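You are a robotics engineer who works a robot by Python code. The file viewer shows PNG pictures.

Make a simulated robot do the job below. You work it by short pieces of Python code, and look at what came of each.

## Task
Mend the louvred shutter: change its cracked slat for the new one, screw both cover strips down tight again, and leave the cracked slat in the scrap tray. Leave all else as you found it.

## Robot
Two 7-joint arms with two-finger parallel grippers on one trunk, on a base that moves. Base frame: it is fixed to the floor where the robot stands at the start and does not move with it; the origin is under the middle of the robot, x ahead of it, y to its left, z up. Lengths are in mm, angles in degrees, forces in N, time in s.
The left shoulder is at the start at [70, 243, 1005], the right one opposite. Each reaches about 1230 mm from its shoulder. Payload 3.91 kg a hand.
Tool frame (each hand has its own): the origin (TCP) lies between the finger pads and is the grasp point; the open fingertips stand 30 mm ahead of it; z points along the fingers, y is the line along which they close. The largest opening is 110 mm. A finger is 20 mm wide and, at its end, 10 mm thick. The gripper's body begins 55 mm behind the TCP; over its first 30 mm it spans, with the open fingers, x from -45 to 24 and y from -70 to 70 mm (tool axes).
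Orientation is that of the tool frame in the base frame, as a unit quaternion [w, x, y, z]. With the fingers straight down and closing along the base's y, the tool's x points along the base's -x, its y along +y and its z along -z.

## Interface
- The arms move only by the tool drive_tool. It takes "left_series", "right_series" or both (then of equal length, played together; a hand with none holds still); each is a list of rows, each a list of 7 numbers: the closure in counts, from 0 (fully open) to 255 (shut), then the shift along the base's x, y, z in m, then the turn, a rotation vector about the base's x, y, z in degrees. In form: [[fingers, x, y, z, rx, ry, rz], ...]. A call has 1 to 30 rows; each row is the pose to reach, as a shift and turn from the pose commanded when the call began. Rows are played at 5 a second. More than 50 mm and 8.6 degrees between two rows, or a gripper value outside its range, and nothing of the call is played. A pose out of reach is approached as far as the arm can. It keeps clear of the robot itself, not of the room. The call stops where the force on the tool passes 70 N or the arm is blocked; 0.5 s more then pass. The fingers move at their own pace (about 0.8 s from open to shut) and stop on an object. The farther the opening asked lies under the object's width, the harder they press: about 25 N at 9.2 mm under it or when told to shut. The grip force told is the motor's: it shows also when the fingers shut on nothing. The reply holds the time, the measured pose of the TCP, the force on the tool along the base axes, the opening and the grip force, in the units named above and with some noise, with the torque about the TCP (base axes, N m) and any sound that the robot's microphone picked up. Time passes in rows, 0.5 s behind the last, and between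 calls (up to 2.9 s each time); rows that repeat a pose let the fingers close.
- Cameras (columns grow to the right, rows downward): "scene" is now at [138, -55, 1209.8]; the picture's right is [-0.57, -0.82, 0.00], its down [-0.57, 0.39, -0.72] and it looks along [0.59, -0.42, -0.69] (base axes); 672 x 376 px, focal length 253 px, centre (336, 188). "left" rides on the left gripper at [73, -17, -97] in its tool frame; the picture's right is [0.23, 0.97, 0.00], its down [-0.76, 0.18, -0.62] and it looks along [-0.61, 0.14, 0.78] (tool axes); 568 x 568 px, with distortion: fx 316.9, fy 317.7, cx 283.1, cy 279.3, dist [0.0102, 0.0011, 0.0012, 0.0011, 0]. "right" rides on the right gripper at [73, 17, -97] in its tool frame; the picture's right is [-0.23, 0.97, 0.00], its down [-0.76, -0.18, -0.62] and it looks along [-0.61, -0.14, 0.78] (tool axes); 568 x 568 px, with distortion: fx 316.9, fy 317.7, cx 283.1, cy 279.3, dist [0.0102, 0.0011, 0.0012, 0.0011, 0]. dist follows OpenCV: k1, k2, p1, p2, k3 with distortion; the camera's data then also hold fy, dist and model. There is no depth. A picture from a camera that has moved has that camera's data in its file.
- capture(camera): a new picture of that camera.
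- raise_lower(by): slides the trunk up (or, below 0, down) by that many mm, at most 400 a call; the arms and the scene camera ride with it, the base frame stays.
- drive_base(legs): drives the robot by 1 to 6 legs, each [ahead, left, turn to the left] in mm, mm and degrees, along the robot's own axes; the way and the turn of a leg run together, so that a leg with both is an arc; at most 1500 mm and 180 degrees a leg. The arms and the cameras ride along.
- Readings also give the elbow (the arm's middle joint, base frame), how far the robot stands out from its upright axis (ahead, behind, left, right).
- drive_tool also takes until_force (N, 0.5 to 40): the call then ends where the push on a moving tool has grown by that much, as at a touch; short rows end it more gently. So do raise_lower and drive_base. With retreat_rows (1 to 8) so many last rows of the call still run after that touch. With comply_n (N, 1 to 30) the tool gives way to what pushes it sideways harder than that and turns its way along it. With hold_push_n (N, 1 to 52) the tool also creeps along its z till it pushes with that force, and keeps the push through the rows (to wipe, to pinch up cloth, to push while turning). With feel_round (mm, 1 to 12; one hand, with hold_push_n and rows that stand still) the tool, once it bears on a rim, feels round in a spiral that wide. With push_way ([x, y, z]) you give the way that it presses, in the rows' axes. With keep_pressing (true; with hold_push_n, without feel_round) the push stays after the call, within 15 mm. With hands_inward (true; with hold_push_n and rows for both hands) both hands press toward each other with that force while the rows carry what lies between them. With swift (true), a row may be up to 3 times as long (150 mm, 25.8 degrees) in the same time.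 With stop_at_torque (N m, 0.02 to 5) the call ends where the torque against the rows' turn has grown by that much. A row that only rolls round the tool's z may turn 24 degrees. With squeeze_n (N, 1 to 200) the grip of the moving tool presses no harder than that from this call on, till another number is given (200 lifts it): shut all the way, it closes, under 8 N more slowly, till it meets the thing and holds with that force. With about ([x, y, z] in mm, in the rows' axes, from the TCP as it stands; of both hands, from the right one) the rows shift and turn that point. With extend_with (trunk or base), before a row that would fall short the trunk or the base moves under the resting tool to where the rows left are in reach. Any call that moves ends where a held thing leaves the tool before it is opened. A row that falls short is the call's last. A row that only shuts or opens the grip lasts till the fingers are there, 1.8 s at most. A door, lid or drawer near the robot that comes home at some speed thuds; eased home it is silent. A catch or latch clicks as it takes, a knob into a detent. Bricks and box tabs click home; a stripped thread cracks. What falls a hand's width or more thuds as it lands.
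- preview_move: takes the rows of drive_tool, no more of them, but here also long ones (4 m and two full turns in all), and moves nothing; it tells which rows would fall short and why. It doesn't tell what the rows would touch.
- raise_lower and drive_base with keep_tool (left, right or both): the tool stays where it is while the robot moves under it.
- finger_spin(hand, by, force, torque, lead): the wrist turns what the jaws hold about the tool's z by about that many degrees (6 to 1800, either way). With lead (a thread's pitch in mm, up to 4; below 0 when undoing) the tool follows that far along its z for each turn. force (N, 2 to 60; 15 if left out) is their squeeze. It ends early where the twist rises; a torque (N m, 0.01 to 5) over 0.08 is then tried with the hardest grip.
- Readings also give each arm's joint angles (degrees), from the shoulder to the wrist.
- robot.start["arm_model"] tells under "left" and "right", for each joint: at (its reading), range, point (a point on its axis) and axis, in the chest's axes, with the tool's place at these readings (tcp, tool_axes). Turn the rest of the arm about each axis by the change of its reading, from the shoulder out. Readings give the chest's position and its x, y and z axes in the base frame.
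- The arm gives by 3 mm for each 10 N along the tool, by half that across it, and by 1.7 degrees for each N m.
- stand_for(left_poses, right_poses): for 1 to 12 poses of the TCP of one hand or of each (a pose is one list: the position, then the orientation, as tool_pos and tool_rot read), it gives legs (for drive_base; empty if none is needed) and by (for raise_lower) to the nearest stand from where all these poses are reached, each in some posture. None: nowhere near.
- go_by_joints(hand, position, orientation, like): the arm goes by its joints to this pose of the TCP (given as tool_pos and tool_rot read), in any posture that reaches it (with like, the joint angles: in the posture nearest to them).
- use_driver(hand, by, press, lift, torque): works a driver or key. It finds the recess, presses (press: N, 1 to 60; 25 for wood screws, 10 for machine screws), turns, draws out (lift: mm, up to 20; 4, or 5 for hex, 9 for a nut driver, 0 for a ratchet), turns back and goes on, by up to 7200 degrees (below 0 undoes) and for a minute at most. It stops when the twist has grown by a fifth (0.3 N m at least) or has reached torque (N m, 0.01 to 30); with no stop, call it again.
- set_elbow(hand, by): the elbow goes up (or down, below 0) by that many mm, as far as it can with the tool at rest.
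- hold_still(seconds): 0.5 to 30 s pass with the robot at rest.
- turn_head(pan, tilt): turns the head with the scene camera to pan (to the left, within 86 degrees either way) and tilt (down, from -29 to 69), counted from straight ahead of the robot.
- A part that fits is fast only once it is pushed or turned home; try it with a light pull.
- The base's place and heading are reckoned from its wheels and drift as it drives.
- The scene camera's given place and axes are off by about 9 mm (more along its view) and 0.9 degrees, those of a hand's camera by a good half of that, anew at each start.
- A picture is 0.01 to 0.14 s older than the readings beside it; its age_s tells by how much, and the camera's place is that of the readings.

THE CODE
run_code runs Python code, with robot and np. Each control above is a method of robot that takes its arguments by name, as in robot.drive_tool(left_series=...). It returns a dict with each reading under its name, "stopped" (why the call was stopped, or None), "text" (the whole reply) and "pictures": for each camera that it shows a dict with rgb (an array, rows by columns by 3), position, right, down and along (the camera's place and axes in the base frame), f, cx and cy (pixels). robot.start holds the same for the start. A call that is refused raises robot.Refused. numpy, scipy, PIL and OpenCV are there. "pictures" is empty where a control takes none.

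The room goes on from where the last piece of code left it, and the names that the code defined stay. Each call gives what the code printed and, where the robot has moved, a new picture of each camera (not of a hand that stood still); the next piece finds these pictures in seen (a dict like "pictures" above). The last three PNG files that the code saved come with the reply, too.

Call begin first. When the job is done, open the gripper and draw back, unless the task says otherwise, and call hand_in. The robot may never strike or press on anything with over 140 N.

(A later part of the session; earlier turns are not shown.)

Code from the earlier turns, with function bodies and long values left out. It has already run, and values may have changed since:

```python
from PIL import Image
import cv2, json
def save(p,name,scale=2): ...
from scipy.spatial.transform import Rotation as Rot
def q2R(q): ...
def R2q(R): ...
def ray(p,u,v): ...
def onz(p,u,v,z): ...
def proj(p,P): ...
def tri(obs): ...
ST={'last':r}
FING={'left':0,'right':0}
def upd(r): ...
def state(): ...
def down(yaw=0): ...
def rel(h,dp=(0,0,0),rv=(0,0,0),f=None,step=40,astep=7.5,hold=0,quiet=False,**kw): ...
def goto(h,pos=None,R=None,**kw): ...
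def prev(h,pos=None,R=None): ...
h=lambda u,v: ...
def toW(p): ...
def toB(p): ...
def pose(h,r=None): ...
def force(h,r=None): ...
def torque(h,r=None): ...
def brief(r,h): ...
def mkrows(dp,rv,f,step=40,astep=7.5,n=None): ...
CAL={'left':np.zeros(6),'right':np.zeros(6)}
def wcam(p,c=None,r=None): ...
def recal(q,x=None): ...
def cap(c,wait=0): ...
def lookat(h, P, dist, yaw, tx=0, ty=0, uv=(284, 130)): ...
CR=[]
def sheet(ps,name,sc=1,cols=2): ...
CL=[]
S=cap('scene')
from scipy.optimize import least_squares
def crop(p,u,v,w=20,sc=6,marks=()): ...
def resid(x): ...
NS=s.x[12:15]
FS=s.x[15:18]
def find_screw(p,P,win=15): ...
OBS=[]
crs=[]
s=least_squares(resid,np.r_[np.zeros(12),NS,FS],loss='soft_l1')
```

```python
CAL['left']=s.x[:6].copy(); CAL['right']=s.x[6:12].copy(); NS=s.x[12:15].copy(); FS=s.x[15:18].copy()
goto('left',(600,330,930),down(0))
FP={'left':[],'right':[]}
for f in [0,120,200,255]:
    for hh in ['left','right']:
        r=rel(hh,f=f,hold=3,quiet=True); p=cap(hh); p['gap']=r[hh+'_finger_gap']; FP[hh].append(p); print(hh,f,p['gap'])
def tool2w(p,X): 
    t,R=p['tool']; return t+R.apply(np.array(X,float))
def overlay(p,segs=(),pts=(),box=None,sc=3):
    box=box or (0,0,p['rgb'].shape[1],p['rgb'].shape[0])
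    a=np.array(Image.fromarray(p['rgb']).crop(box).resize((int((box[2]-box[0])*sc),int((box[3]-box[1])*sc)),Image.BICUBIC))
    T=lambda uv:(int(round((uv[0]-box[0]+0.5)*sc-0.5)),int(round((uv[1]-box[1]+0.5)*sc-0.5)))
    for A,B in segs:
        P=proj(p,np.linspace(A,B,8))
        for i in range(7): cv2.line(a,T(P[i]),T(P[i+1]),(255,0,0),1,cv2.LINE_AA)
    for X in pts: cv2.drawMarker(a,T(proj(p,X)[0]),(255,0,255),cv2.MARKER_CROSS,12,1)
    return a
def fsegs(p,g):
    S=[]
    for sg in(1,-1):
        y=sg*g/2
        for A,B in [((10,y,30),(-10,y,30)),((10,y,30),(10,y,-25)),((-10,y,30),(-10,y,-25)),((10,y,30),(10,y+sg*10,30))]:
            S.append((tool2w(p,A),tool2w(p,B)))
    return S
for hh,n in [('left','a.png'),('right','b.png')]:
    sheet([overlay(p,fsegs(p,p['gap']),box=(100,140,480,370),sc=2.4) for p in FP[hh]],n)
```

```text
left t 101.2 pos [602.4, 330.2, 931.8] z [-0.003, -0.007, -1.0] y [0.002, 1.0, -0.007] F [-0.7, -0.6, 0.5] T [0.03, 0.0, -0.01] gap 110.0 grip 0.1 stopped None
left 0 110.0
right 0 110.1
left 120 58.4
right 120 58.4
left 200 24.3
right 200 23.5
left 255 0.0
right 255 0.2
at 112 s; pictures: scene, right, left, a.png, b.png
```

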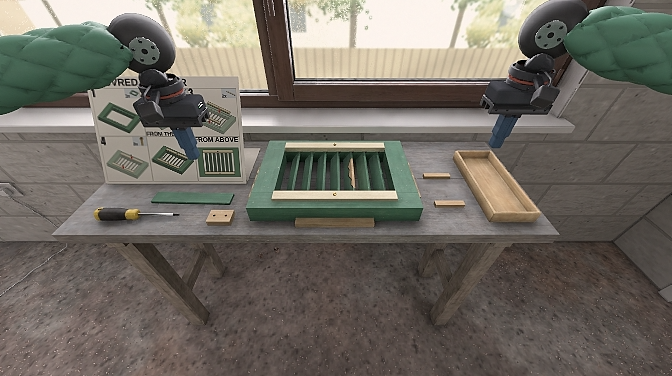

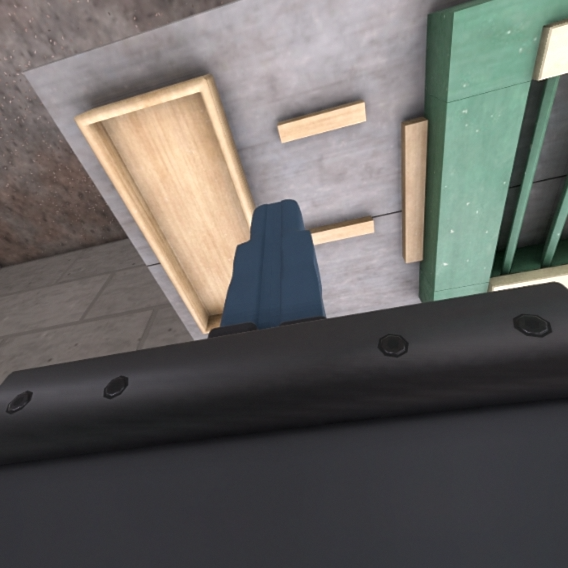

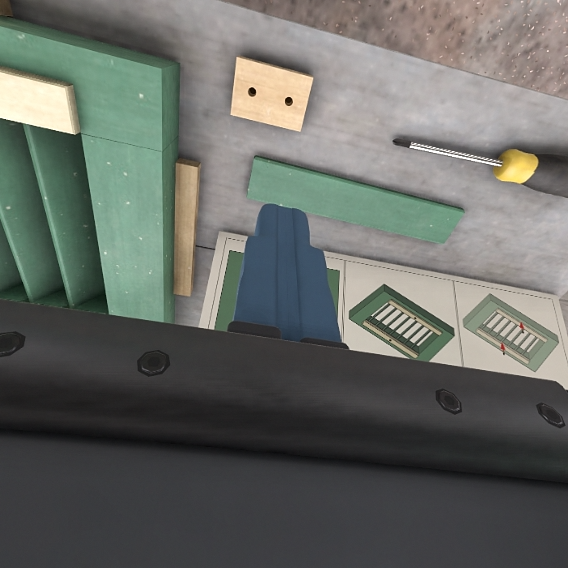

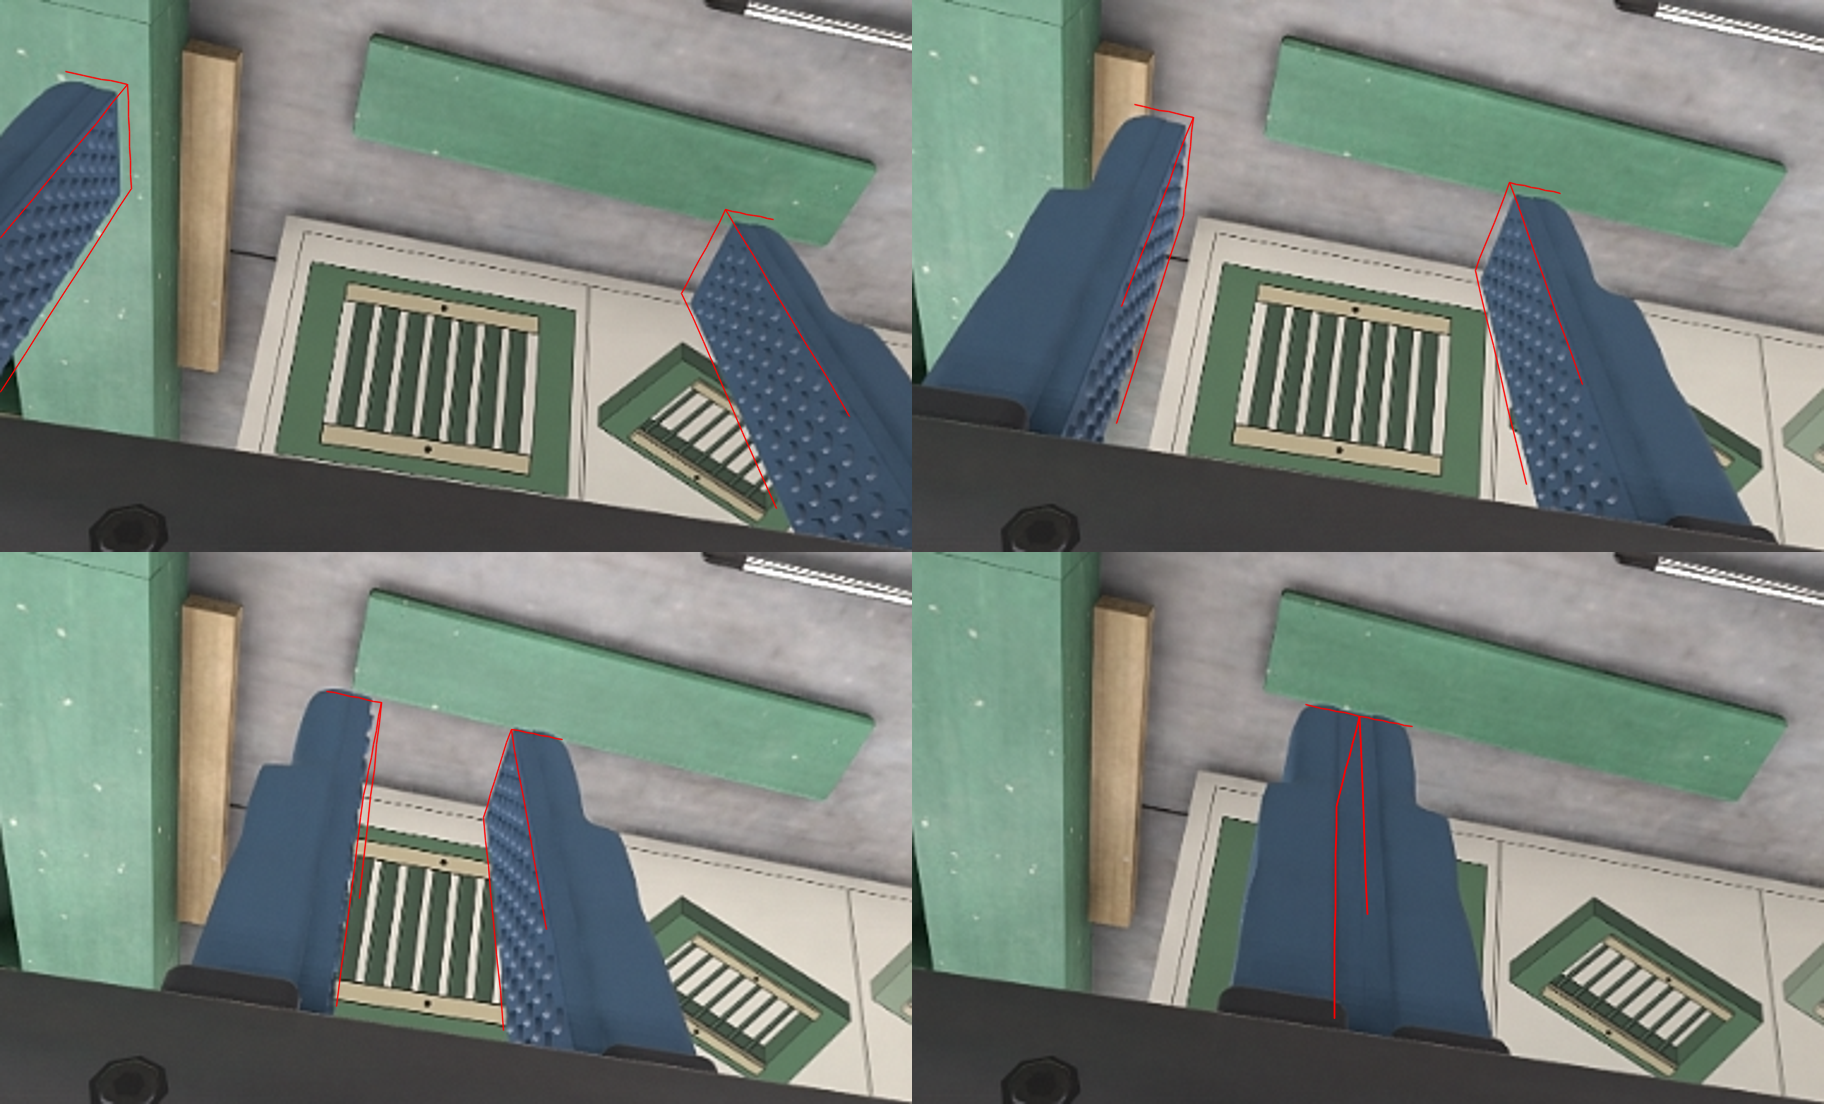

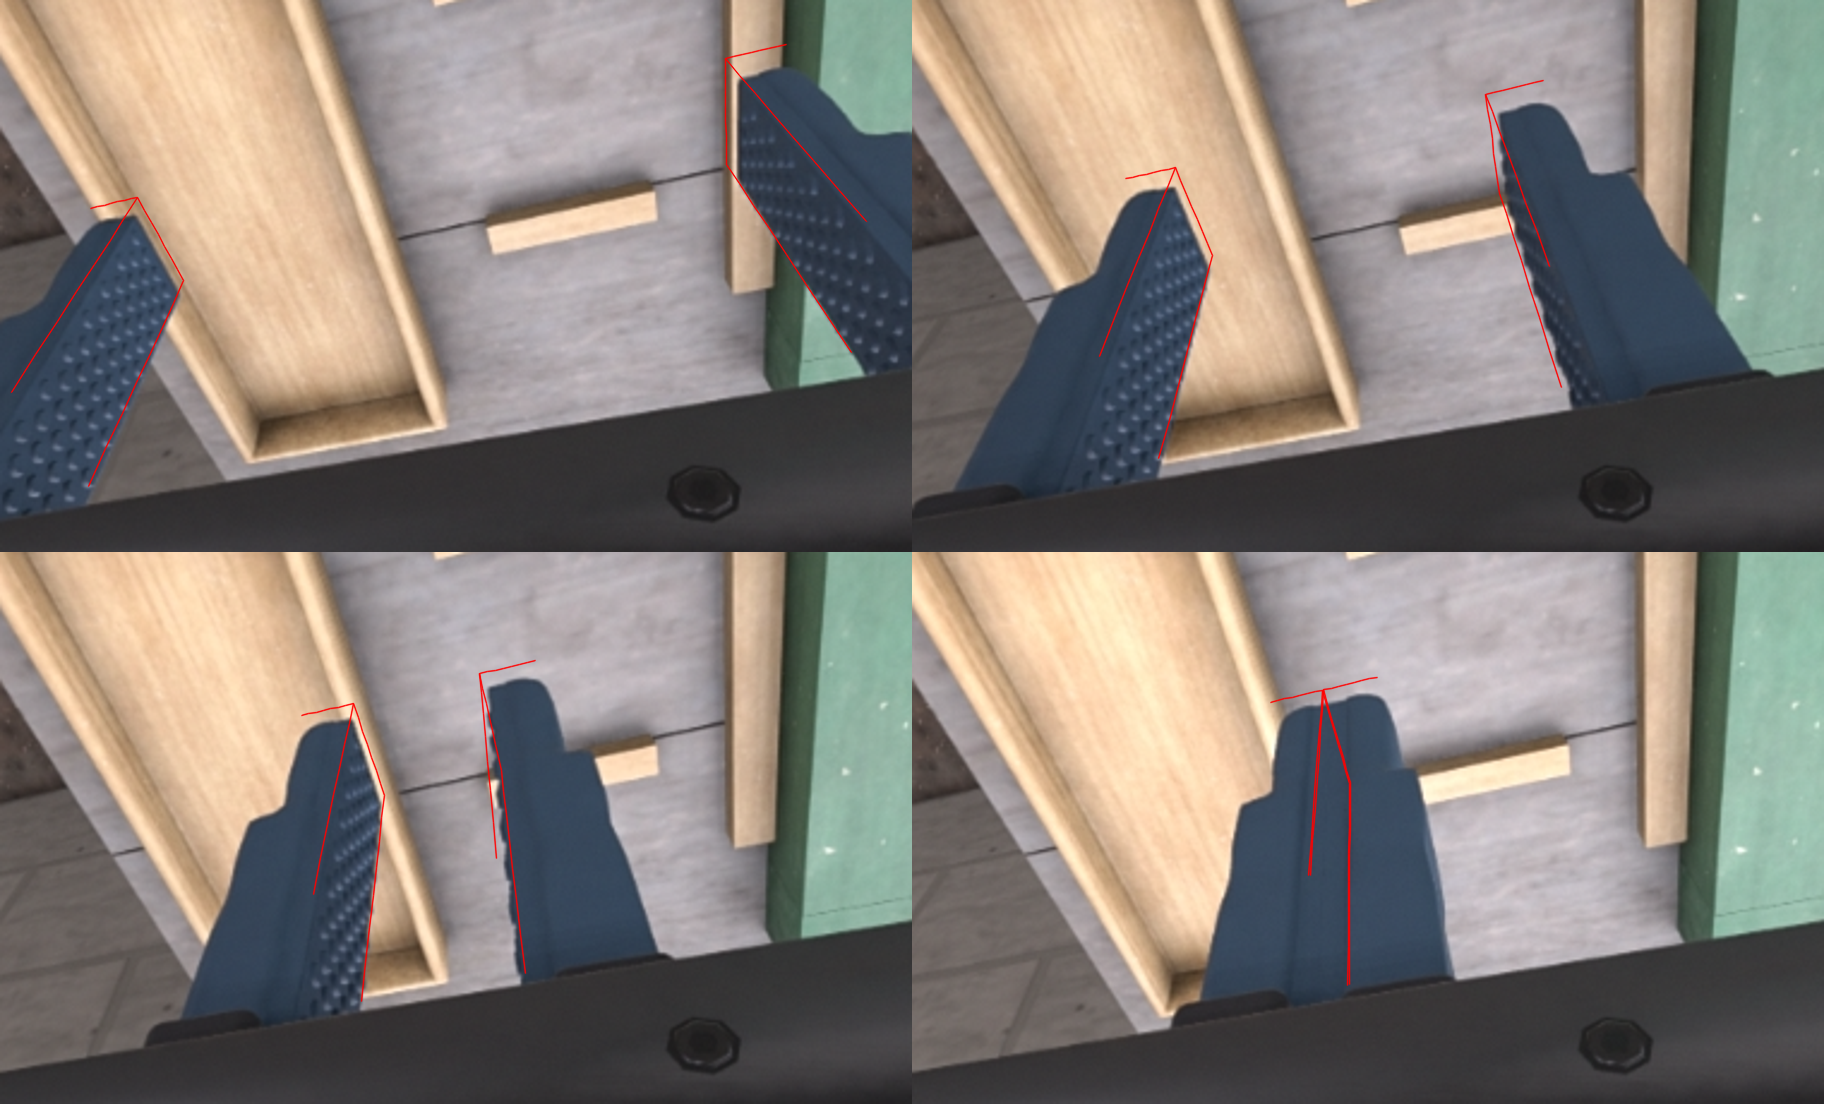

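```python
for hh in ['left','right']:
    for p in FP[hh]:
        t,R=p['tool']; w=p['raw']
        print(hh,R.inv().apply(w['position']-t).round(1),R.inv().apply(w['along']).round(4),R.inv().apply(w['right']).round(4),t.round(1))
for i in range(6):
    r=state(); p=robot.capture(camera='left')['pictures']['left']
    print(r['left_tool_pos'],r['left_tool_rot'],r['right_tool_pos'],p['position'],p['along'],r['robot x, y, heading'],r['chest position'])
for p in (CR+CL):
    t,R=p['tool']; w=p['raw']
    print(p['cam'],R.inv().apply(w['position']-t).round(1),R.inv().apply(w['along']).round(3))
```

```text
left [ 71.9 -17.  -97.5] [-0.608  0.142  0.781] [0.228 0.974 0.   ] [602.5 330.1 931.8]
left [ 71.9 -16.9 -97.4] [-0.609  0.141  0.781] [ 0.226  0.974 -0.   ] [602.  330.1 932.1]
left [ 74.4 -18.  -97.8] [-0.609  0.141  0.781] [ 0.226  0.974 -0.   ] [602.  330.1 931.8]
left [ 74.3 -18.2 -97.9] [-0.608  0.143  0.781] [ 0.228  0.974 -0.001] [602.  330.1 931.4]
right [  71.1   17.1 -100. ] [-0.607 -0.139  0.782] [-0.226  0.974 -0.002] [ 619.1 -330.7  949.7]
right [ 71.   17.  -99.9] [-0.607 -0.139  0.782] [-0.226  0.974 -0.002] [ 619.  -330.9  950. ]
right [ 71.1  17.2 -97.6] [-0.607 -0.143  0.781] [-0.228  0.974  0.001] [ 619.2 -331.   949.2]
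right [ 71.5  18.2 -98.8] [-0.607 -0.143  0.782] [-0.229  0.973  0.   ] [ 619.2 -331.   949.8]
[682.5, 246.2, 931.4] [-0.004, 0.183, 0.983, -0.002] [460.5, -376.7, 949.8] [ 607.5  256.3 1029.9] [ 0.611 -0.089 -0.786] [2.2, 154.7, -20.7] [12.7, 153.8, 1002.9]
[682.5, 246.2, 931.4] [-0.004, 0.183, 0.983, -0.002] [460.5, -376.7, 949.8] [ 607.5  256.3 1029.9] [ 0.611 -0.089 -0.786] [2.2, 154.7, -20.7] [12.7, 153.8, 1002.9]
[682.5, 246.2, 931.4] [-0.004, 0.183, 0.983, -0.002] [460.5, -376.8, 949.8] [ 607.5  256.3 1029.9] [ 0.611 -0.089 -0.786] [2.2, 154.7, -20.7] [12.7, 153.8, 1002.9]
[682.5, 246.2, 931.4] [-0.004, 0.183, 0.983, -0.002] [460.5, -376.7, 949.8] [ 607.5  256.3 1029.9] [ 0.611 -0.089 -0.786] [2.2, 154.7, -20.7] [12.7, 153.8, 1002.9]
[682.5, 246.2, 931.4] [-0.004, 0.184, 0.983, -0.002] [460.5, -376.7, 949.8] [ 607.5  256.3 1029.9] [ 0.611 -0.089 -0.786] [2.2, 154.7, -20.7] [12.7, 153.8, 1002.9]
[682.5, 246.2, 931.4] [-0.004, 0.183, 0.983, -0.002] [460.5, -376.7, 949.8] [ 607.5  256.3 1029.9] [ 0.611 -0.089 -0.786] [2.2, 154.7, -20.7] [12.7, 153.8, 1002.9]
right [ 72.   17.4 -97.7] [-0.608 -0.143  0.781]
right [ 73.2  17.5 -97. ] [-0.608 -0.144  0.781]
right [ 70.4  17.2 -98.8] [-0.606 -0.142  0.782]
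right [ 72.7  15.9 -97. ] [-0.607 -0.142  0.782]
right [ 72.7  15.9 -98. ] [-0.608 -0.143  0.781]
right [ 74.8  15.3 -98.2] [-0.607 -0.14   0.782]
right [ 72.6  16.9 -99.2] [-0.606 -0.142  0.782]
right [ 72.1  15.7 -97. ] [-0.608 -0.143  0.781]
right [ 72.1  17.8 -98.1] [-0.61  -0.143  0.779]
right [ 74.8  17.5 -96.6] [-0.608 -0.141  0.781]
right [ 71.5  18.5 -98.7] [-0.608 -0.141  0.781]
right [ 73.3  16.8 -98.3] [-0.605 -0.142  0.783]
right [ 71.6  16.9 -98.8] [-0.606 -0.141  0.783]
right [ 71.3  15.6 -97.6] [-0.604 -0.144  0.784]
left [ 72.2 -17.4 -98.1] [-0.607  0.141  0.782]
left [ 72.6 -17.6 -97.2] [-0.607  0.145  0.781]
left [ 72.1 -17.9 -97.5] [-0.606  0.142  0.783]
left [ 72.2 -16.6 -97.8] [-0.608  0.143  0.781]
left [ 72.4 -16.5 -98.6] [-0.609  0.14   0.781]
left [ 73.8 -17.6 -97.4] [-0.606  0.143  0.782]
left [ 73.4 -18.  -98.6] [-0.607  0.143  0.782]
left [ 74.  -16.4 -98.1] [-0.605  0.142  0.784]
left [ 73.2 -16.2 -97.7] [-0.609  0.141  0.781]
left [ 72.5 -16.7 -97. ] [-0.607  0.142  0.782]
left [ 74.3 -17.5 -98.9] [-0.607  0.143  0.782]
left [ 71.9 -17.  -97.8] [-0.608  0.144  0.781]
at 115 s; pictures: scene
```

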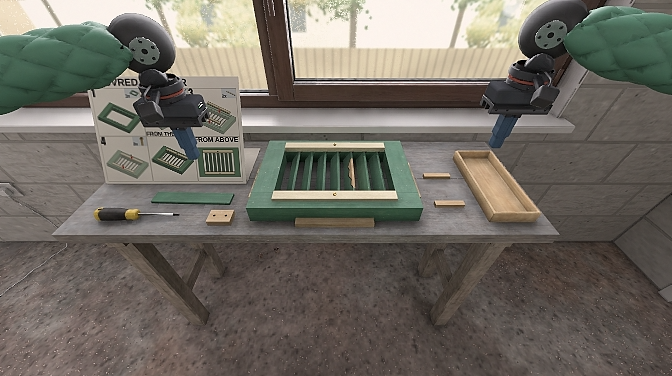

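```python
MOUNT={}
for hh,L in [('right',CR),('left',CL)]:
    ps=[];Ms=[]
    for p in L:
        t,R=p['tool']; w=p['raw']
        ps.append(R.inv().apply(w['position']-t)); Ms.append(R.inv()*Rot.from_matrix(np.array([w['right'],w['down'],w['along']]).T))
    MOUNT[hh]=(np.mean(ps,0),Rot.concatenate(Ms).mean()); print(hh,MOUNT[hh][0],np.std(ps,0))
WT=[0.5]
def recal(q,x=None):
    if q['cam'] not in CAL: return q
    x=CAL[q['cam']] if x is None else x
    w=q['raw']; M=Rot.from_matrix(np.array([w['right'],w['down'],w['along']]).T); pos=w['position']
    if 'tool' in q:
        t,R=q['tool']; mp,mR=MOUNT[q['cam']]
        pos=pos*(1-WT[0])+WT[0]*(t+R.apply(mp))
        M=M*Rot.from_rotvec(WT[0]*(M.inv()*R*mR).as_rotvec())
        q['tool_est']=(pos-(M*mR.inv()).apply(mp),M*mR.inv())
    q['position']=pos+M.apply(x[:3]); M2=(M*Rot.from_rotvec(x[3:6],degrees=True)).as_matrix()
    q['right'],q['down'],q['along']=M2.T
    return q
for wt in [0,0.25,0.5,0.75,1]:
    WT[0]=wt
    s=least_squares(resid,np.r_[np.zeros(12),NS,FS],loss='soft_l1')
    print(wt,np.sqrt(np.mean(s.fun[:-12]**2)).round(2),s.x.round(2))
```

```text
right [ 72.499  16.791 -97.924] [1.208 0.926 0.788]
left [ 72.885 -17.11  -97.891] [0.78  0.593 0.555]
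0 1.05 [  0.8    2.73   2.49  -0.35   0.28   0.54   2.56   5.68   2.76   0.05
  -0.45   0.53 612.56  20.72 779.47 845.17  22.21 777.61]
0.25 0.81 [  0.72   2.61   3.62  -0.22   0.31   0.47   2.02   5.28   3.02   0.01
  -0.23   0.42 612.35  20.56 779.48 844.77  22.06 777.8 ]
0.5 0.69 [  0.71   2.63   4.68  -0.06   0.33   0.38   1.4    5.04   3.28   0.02
   0.05   0.26 612.16  20.41 779.5  844.34  21.92 777.91]
0.75 0.73 [  0.8    2.85   5.6    0.11   0.34   0.27   0.75   4.78   3.64   0.04
   0.34   0.08 611.99  20.28 779.43 843.92  21.77 777.89]
1 0.92 [  1.05   3.06   6.49   0.28   0.3    0.17   0.05   4.38   4.12   0.04
   0.62  -0.06 611.84  20.16 779.26 843.5   21.6  777.85]
at 115 s; pictures: none, as the robot has not moved
```

```python
WT[0]=0.55
s=least_squares(resid,np.r_[np.zeros(12),NS,FS],loss='soft_l1')
CAL['left']=s.x[:6].copy(); CAL['right']=s.x[6:12].copy(); NS=s.x[12:15].copy(); FS=s.x[15:18].copy()
for p in CR+CL+FP['left']+FP['right']: recal(p)
def tool2w(p,X): 
    t,R=p['tool_est']; return t+R.apply(np.array(X,float))
def w2tool(p,X):
    t,R=p['tool_est']; return R.inv().apply(np.array(X,float)-t)
for hh,n in [('left','a.png'),('right','b.png')]:
    sheet([overlay(p,fsegs(p,p['gap']),box=(120,150,450,320),sc=2.8) for p in FP[hh]],n)
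```

```text
at 115 s; pictures: a.png, b.png
```

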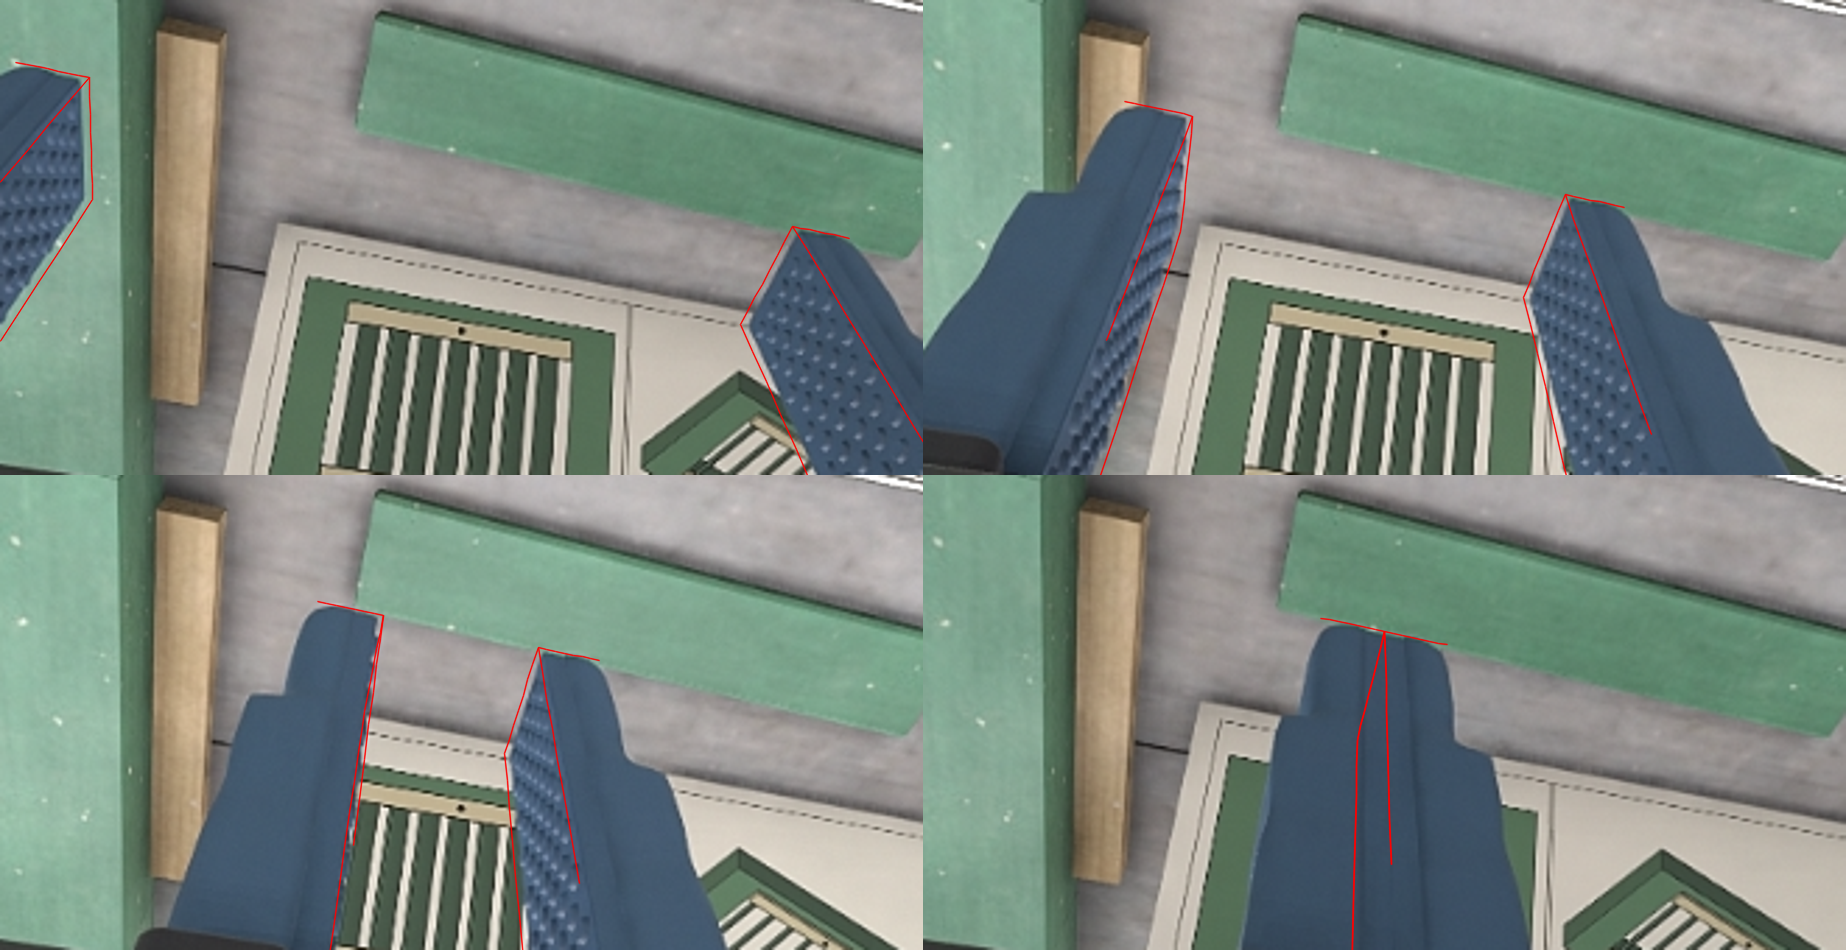

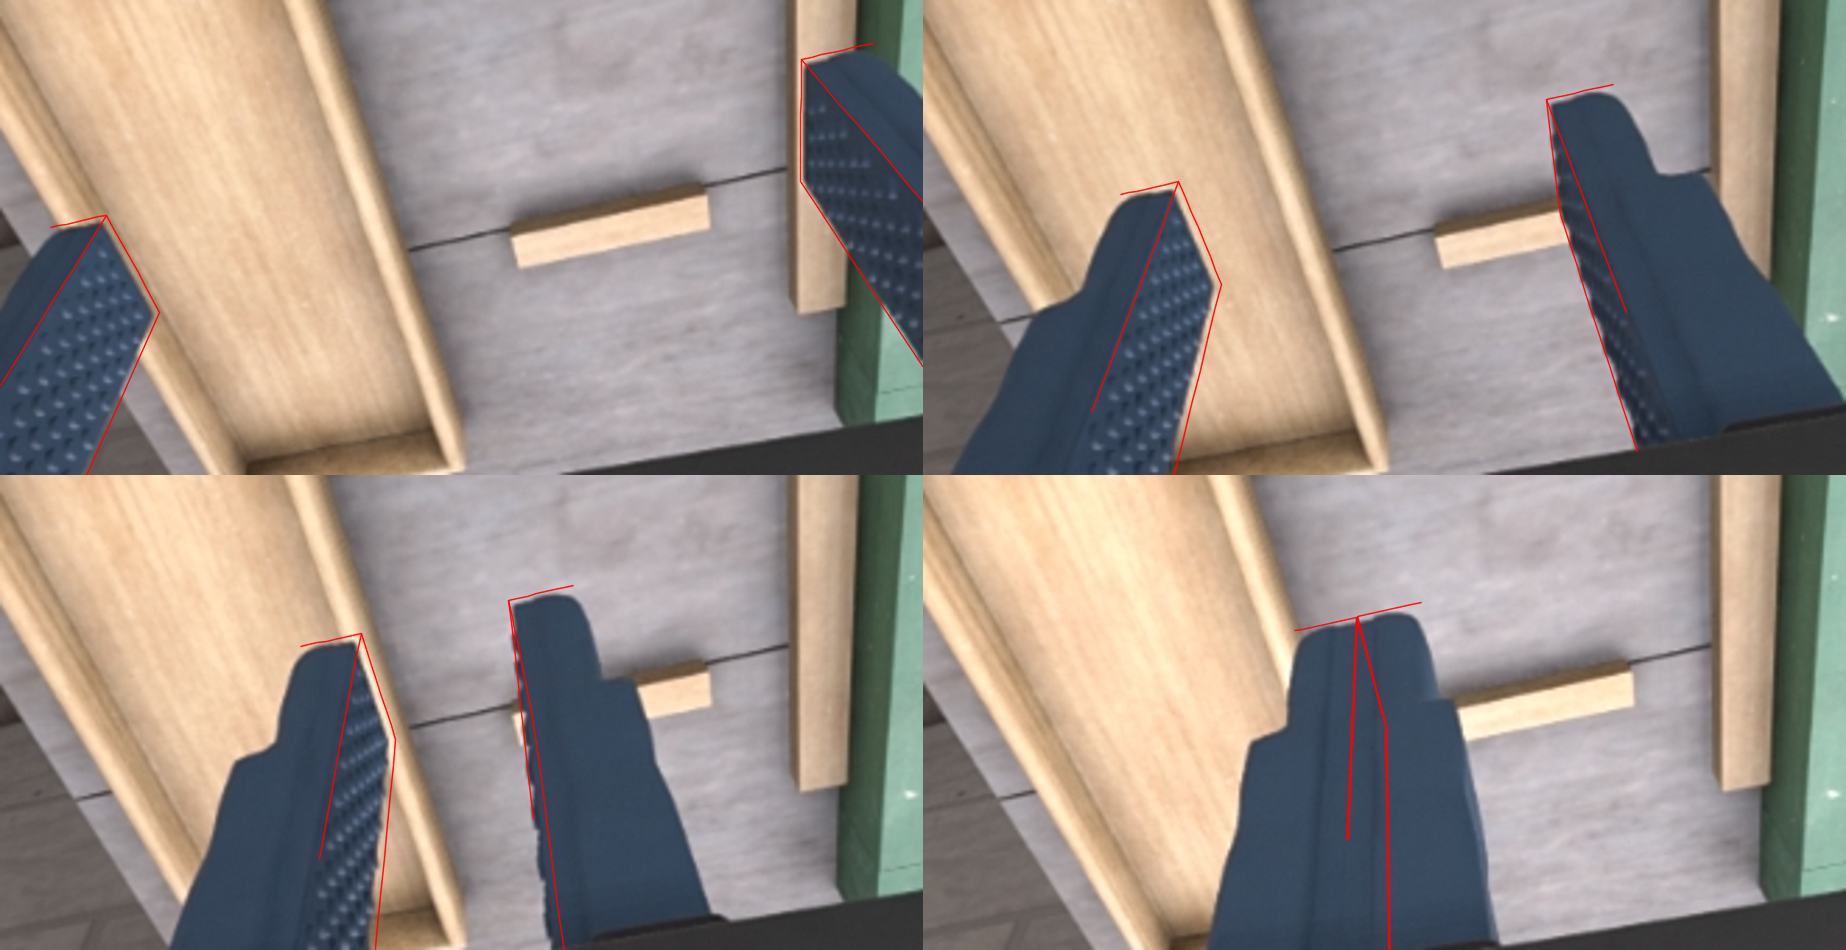

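```python
def planeview(p,O,ex,ey,xr,yr,res=4,grid=10,lab=True):
    # image columns along ex (xr), rows along ey (yr)
    xs=np.arange(0,abs(xr[1]-xr[0])*res)/res*np.sign(xr[1]-xr[0])+xr[0]; ys=np.arange(0,abs(yr[1]-yr[0])*res)/res*np.sign(yr[1]-yr[0])+yr[0]
    X,Y=np.meshgrid(xs,ys); P=np.array(O,float)+X.reshape(-1,1)*np.array(ex,float)+Y.reshape(-1,1)*np.array(ey,float)
    c=(P-p['position'])@np.linalg.inv(np.array([p['right'],p['down'],p['along']]))
    x=c[:,0]/c[:,2];y=c[:,1]/c[:,2]
    if 'dist' in p:
        k1,k2,p1,p2,k3=p['dist']; r2=x*x+y*y; rad=1+k1*r2+k2*r2*r2
        x,y=x*rad+2*p1*x*y+p2*(r2+2*x*x), y*rad+p1*(r2+2*y*y)+2*p2*x*y
    U=(x*p['f']+p['cx']);V=(y*p.get('fy',p['f'])+p['cy']); U[c[:,2]<=0]=-10
    a=cv2.remap(p['rgb'],U.reshape(X.shape).astype(np.float32),V.reshape(X.shape).astype(np.float32),cv2.INTER_CUBIC)
    if grid:
        b=a.copy()
        for g in np.arange(np.ceil(min(xr)/grid)*grid,max(xr),grid):
            i=int(round(abs(g-xr[0])*res)); cv2.line(b,(i,0),(i,a.shape[0]),(255,0,0),1)
        for g in np.arange(np.ceil(min(yr)/grid)*grid,max(yr),grid):
            i=int(round(abs(g-yr[0])*res)); cv2.line(b,(0,i),(a.shape[1],i),(255,0,0),1)
        a=cv2.addWeighted(a,0.72,b,0.28,0)
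        st=grid*int(np.ceil(38/(grid*res)))
        for g in np.arange(np.ceil(min(xr)/st)*st,max(xr),st):
            i=int(round(abs(g-xr[0])*res)); cv2.putText(a,'%g'%g,(i+1,11),0,0.38,(255,0,255),1,cv2.LINE_AA)
        for g in np.arange(np.ceil(min(yr)/st)*st,max(yr),st):
            i=int(round(abs(g-yr[0])*res)); cv2.putText(a,'%g'%g,(1,i-2),0,0.38,(255,0,255),1,cv2.LINE_AA)
    return a
def ortho(p,z,ur,vr,res=4,grid=10):
    # up = +u (away), left = +v
    return planeview(p,(0,0,z),(0,1,0),(1,0,0),(max(vr),min(vr)),(max(ur),min(ur)),res,grid)
def sv(a,n): Image.fromarray(a).save(n)
rel('right',f=0,hold=2,quiet=True)
goto('left',(600,420,860),down(0),f=0); LA=cap('left',0.5)
goto('left',(640,330,860),down(0)); LB=cap('left',0.5)
goto('left',(600,520,860),down(0)); LC=cap('left',0.5)
sheet([LA,LB,LC],'a.png',1,3)
sheet([ortho(p,779.5-2,(580,650),(-170,210),4) for p in [CR[0],CL[0],CR[1],CL[1]]],'b.png',1,1)
```

```text
left t 118.0 pos [599.2, 419.6, 857.4] z [-0.0, 0.002, -1.0] y [0.004, 1.0, 0.002] F [1.4, 0.0, 0.0] T [0.02, -0.02, 0.0] gap 109.9 grip 0.1 stopped None
left t 119.5 pos [639.7, 330.8, 860.0] z [0.003, -0.004, -1.0] y [-0.0, 1.0, -0.004] F [-0.1, -0.0, -0.6] T [0.01, -0.02, 0.01] gap 109.9 grip 0.1 stopped None
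left t 121.8 pos [599.6, 521.9, 860.2] z [0.006, 0.001, -1.0] y [0.002, 1.0, 0.001] F [0.0, 0.8, -0.4] T [0.01, -0.03, 0.02] gap 109.9 grip 0.0 stopped None
at 122 s; pictures: scene, right, left, a.png, b.png
```

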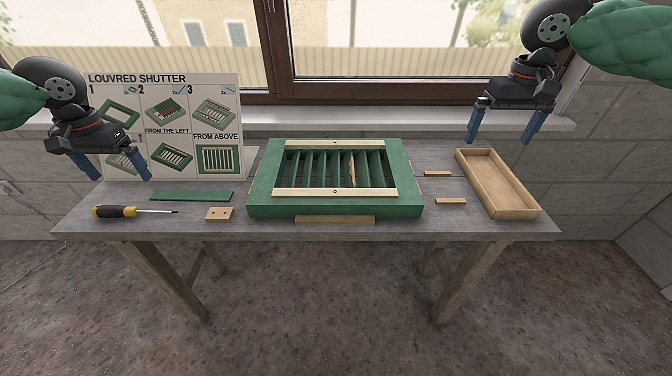

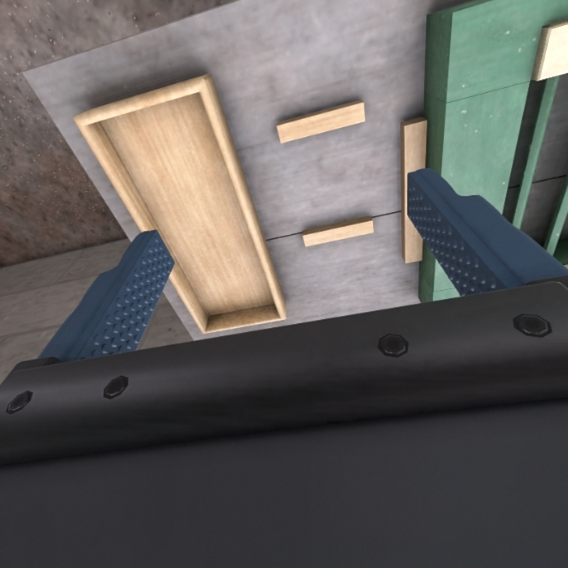

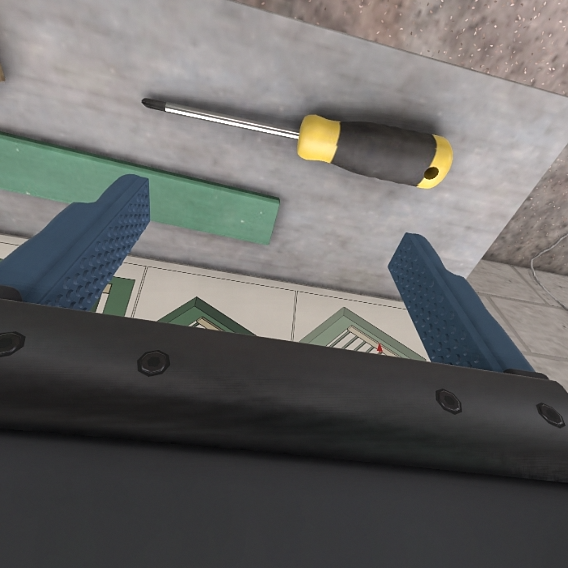

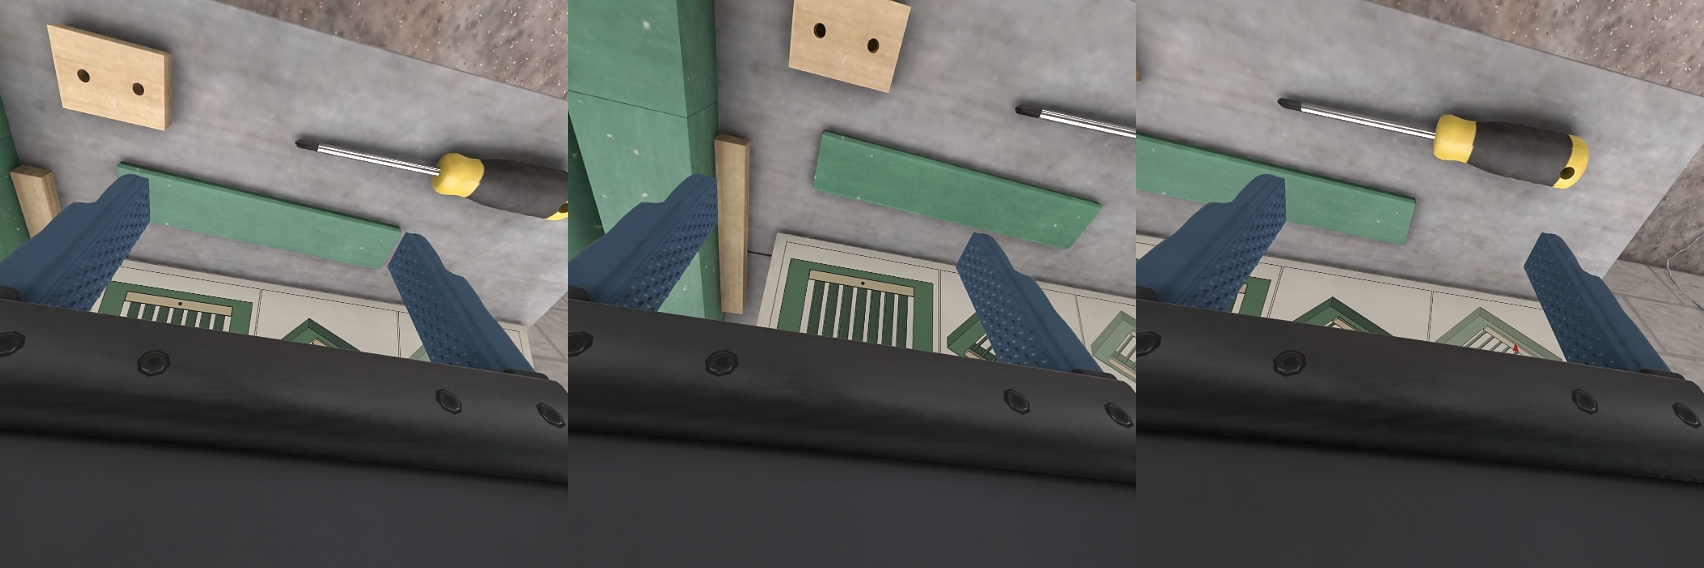

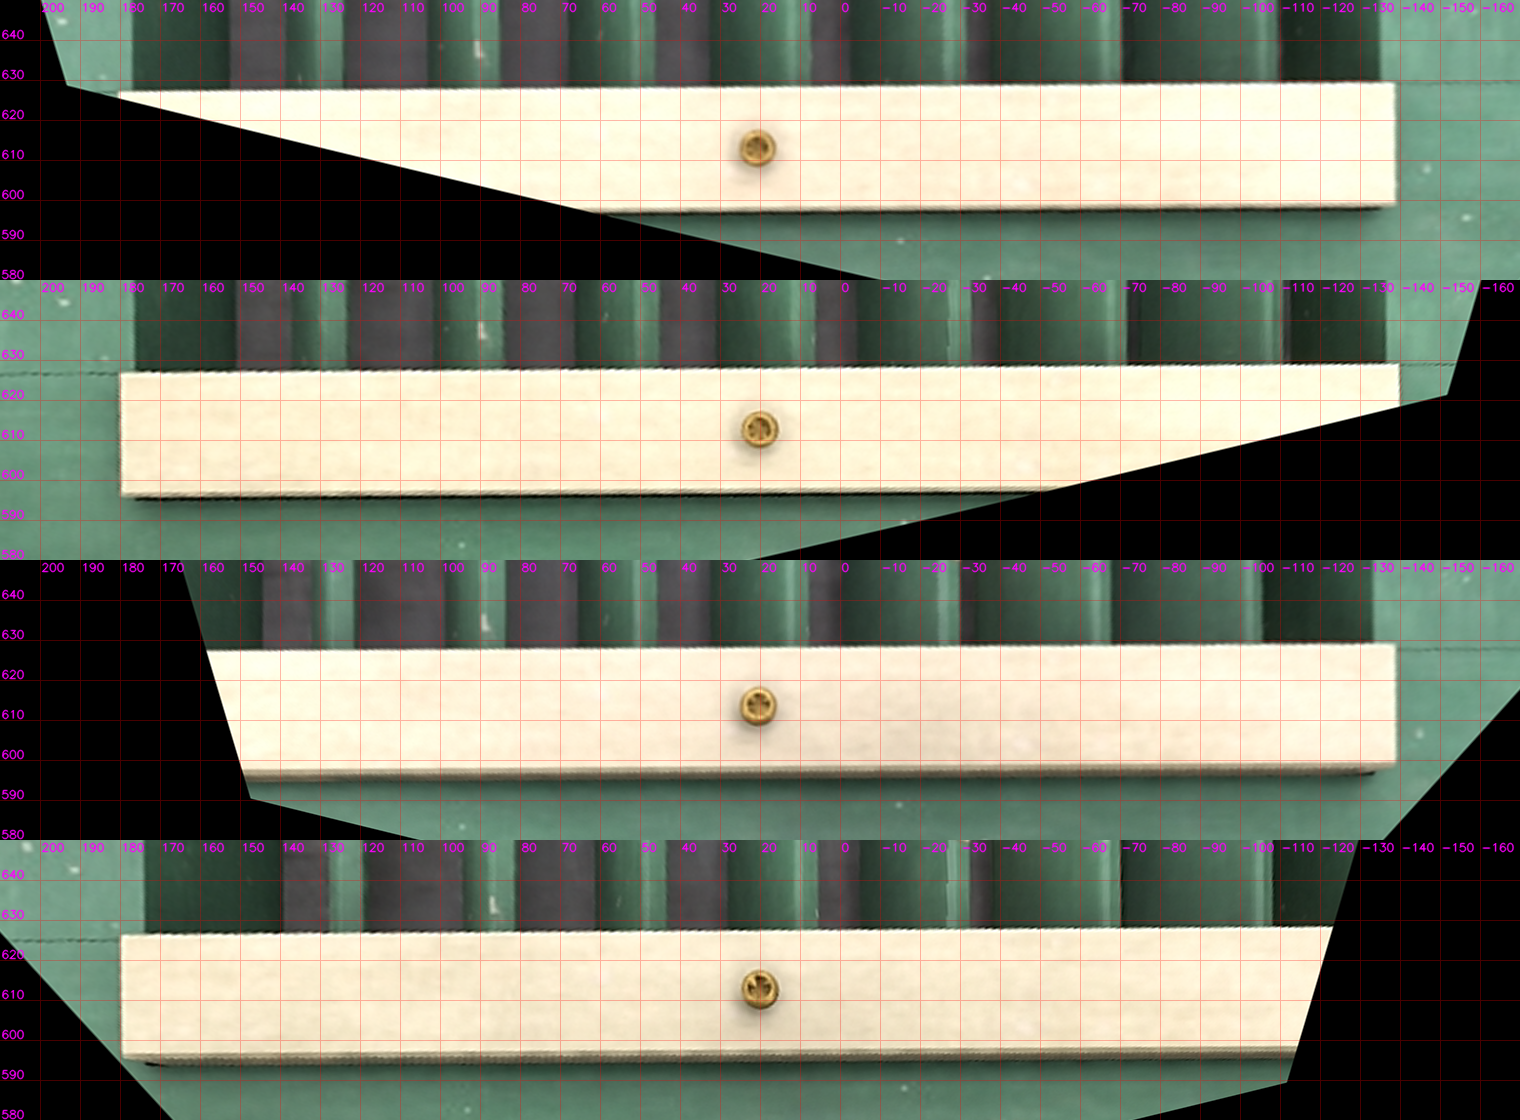

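```python
print('hole1',tri([(LA,83,75.5),(LB,819.5-568,30.5)]),'hole2',tri([(LA,138,89),(LB,873-568,45.5)]))
print('tip',tri([(LA,295,143),(LB,1015-568,109),(LC,1277-1136,101)]))
print('black end',tri([(LA,319,147),(LB,1041-568,113),(LC,1301-1136,106)]))
print('slat',tri([(LA,401,231),(LB,1101-568,207),(LC,1416-1136,201)]),tri([(LA,382,269),(LB,1070-568,249),(LC,1406-1136,245)]))
sv(ortho(LC,738,(540,700),(380,680),5),'a.png')
sv(np.vstack([ortho(LB,729,(610,720),(240,520),5),ortho(LA,729,(610,720),(240,520),5)]),'b.png')
```

```text
hole1 (array([576.942, 300.408, 737.064]), [0.06, 0.06]) hole2 (array([576.805, 330.319, 736.692]), [0.12, 0.12])
tip (array([588.531, 429.029, 726.297]), [0.16, 0.06, 0.17])
black end (array([586.805, 444.913, 729.761]), [0.52, 0.27, 0.52])
slat (array([635.346, 530.204, 727.137]), [0.3, 0.18, 0.14]) (array([674.138, 530.27 , 729.048]), [0.33, 0.46, 0.77])
at 122 s; pictures: a.png, b.png
```

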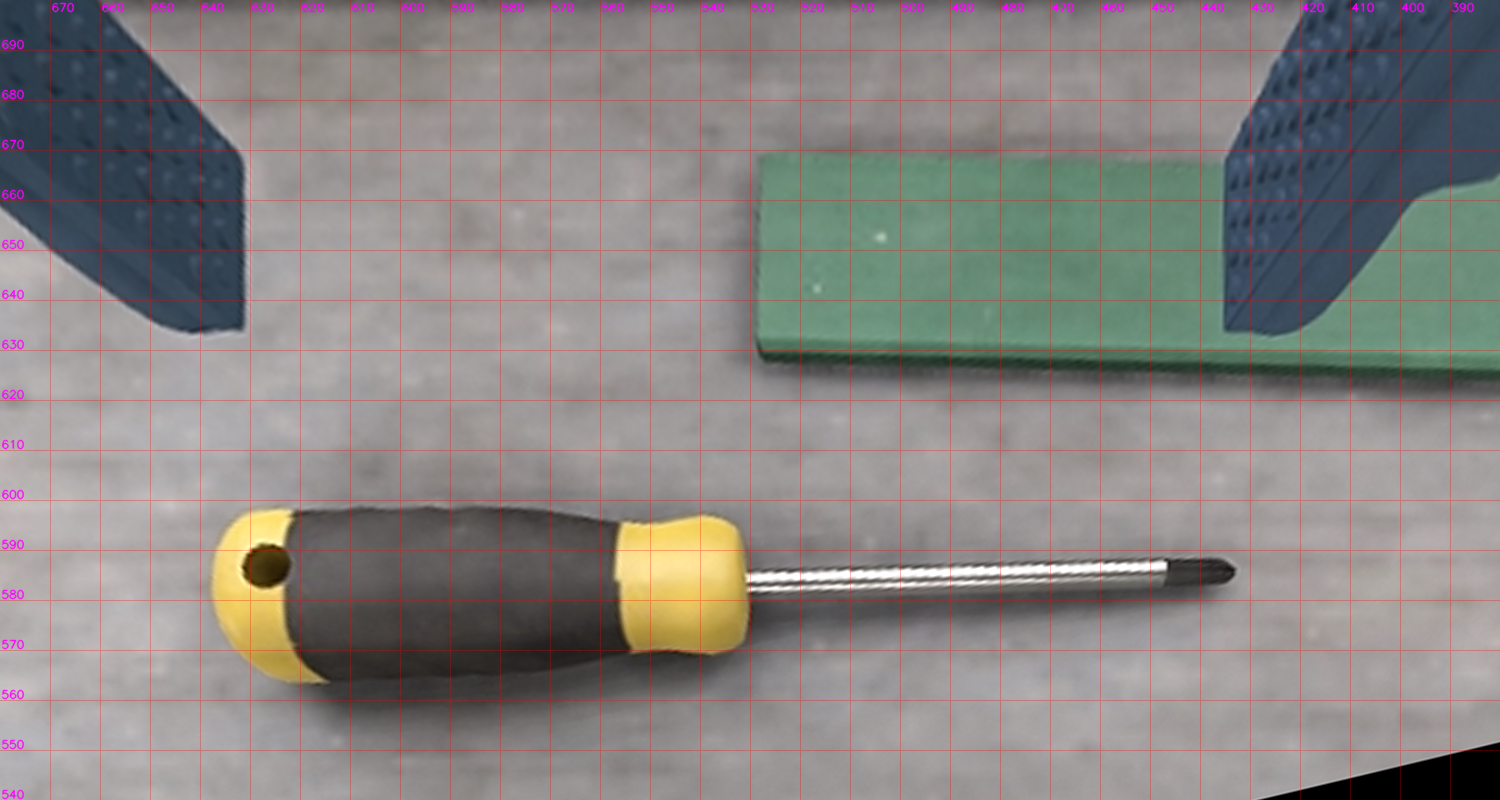

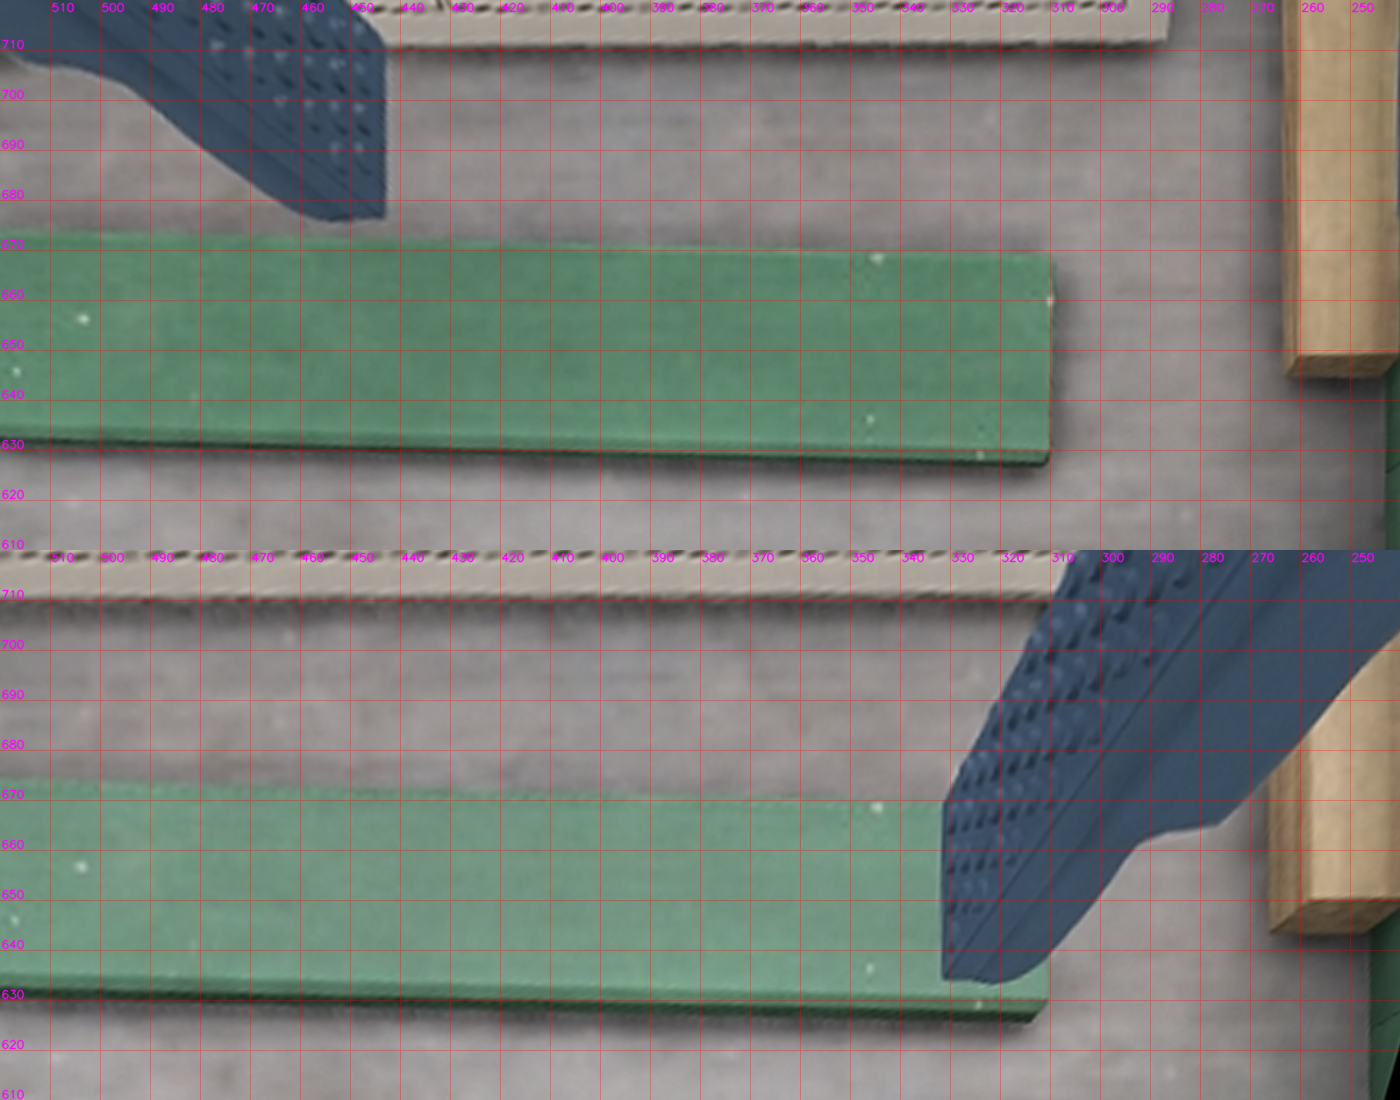

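```python
def prev(h,pos=None,R=None):
    p,R0=pose(h)
    dp=np.zeros(3) if pos is None else np.array(pos,float)-p
    rv=np.zeros(3) if R is None else (R*R0.inv()).as_rotvec(degrees=True)
    rows=mkrows(dp,rv,FING[h],n=10)
    r=robot.preview_move(**{h+'_series':rows}); print(h,r['text'][:900]); return r
prev('left',(583,549,755),down(92.2))
RH=Rot.from_euler('x',90,degrees=True)*down(0)
prev('right',(560,-50,930),RH)
prev('left',(560,0,950),down(-90))
print([l for l in ST['last']['text'].split('\n') if 'allow' in l or 'elbow' in l or 'joint' in l])
```

```text
left every row is in reach
right every row is in reach
left every row is in reach
['left_joint angles: [104.8, 83.7, -98.4, 119.4, 94.0, -94.2, 35.4]', 'left_elbow: [436.2, 824.7, 1010.5]', 'right_joint angles: [111.2, 67.0, -96.3, 122.6, 103.8, -96.4, 56.3]', 'right_elbow: [27.1, -628.8, 1079.2]']
at 122 s; pictures: scene
```

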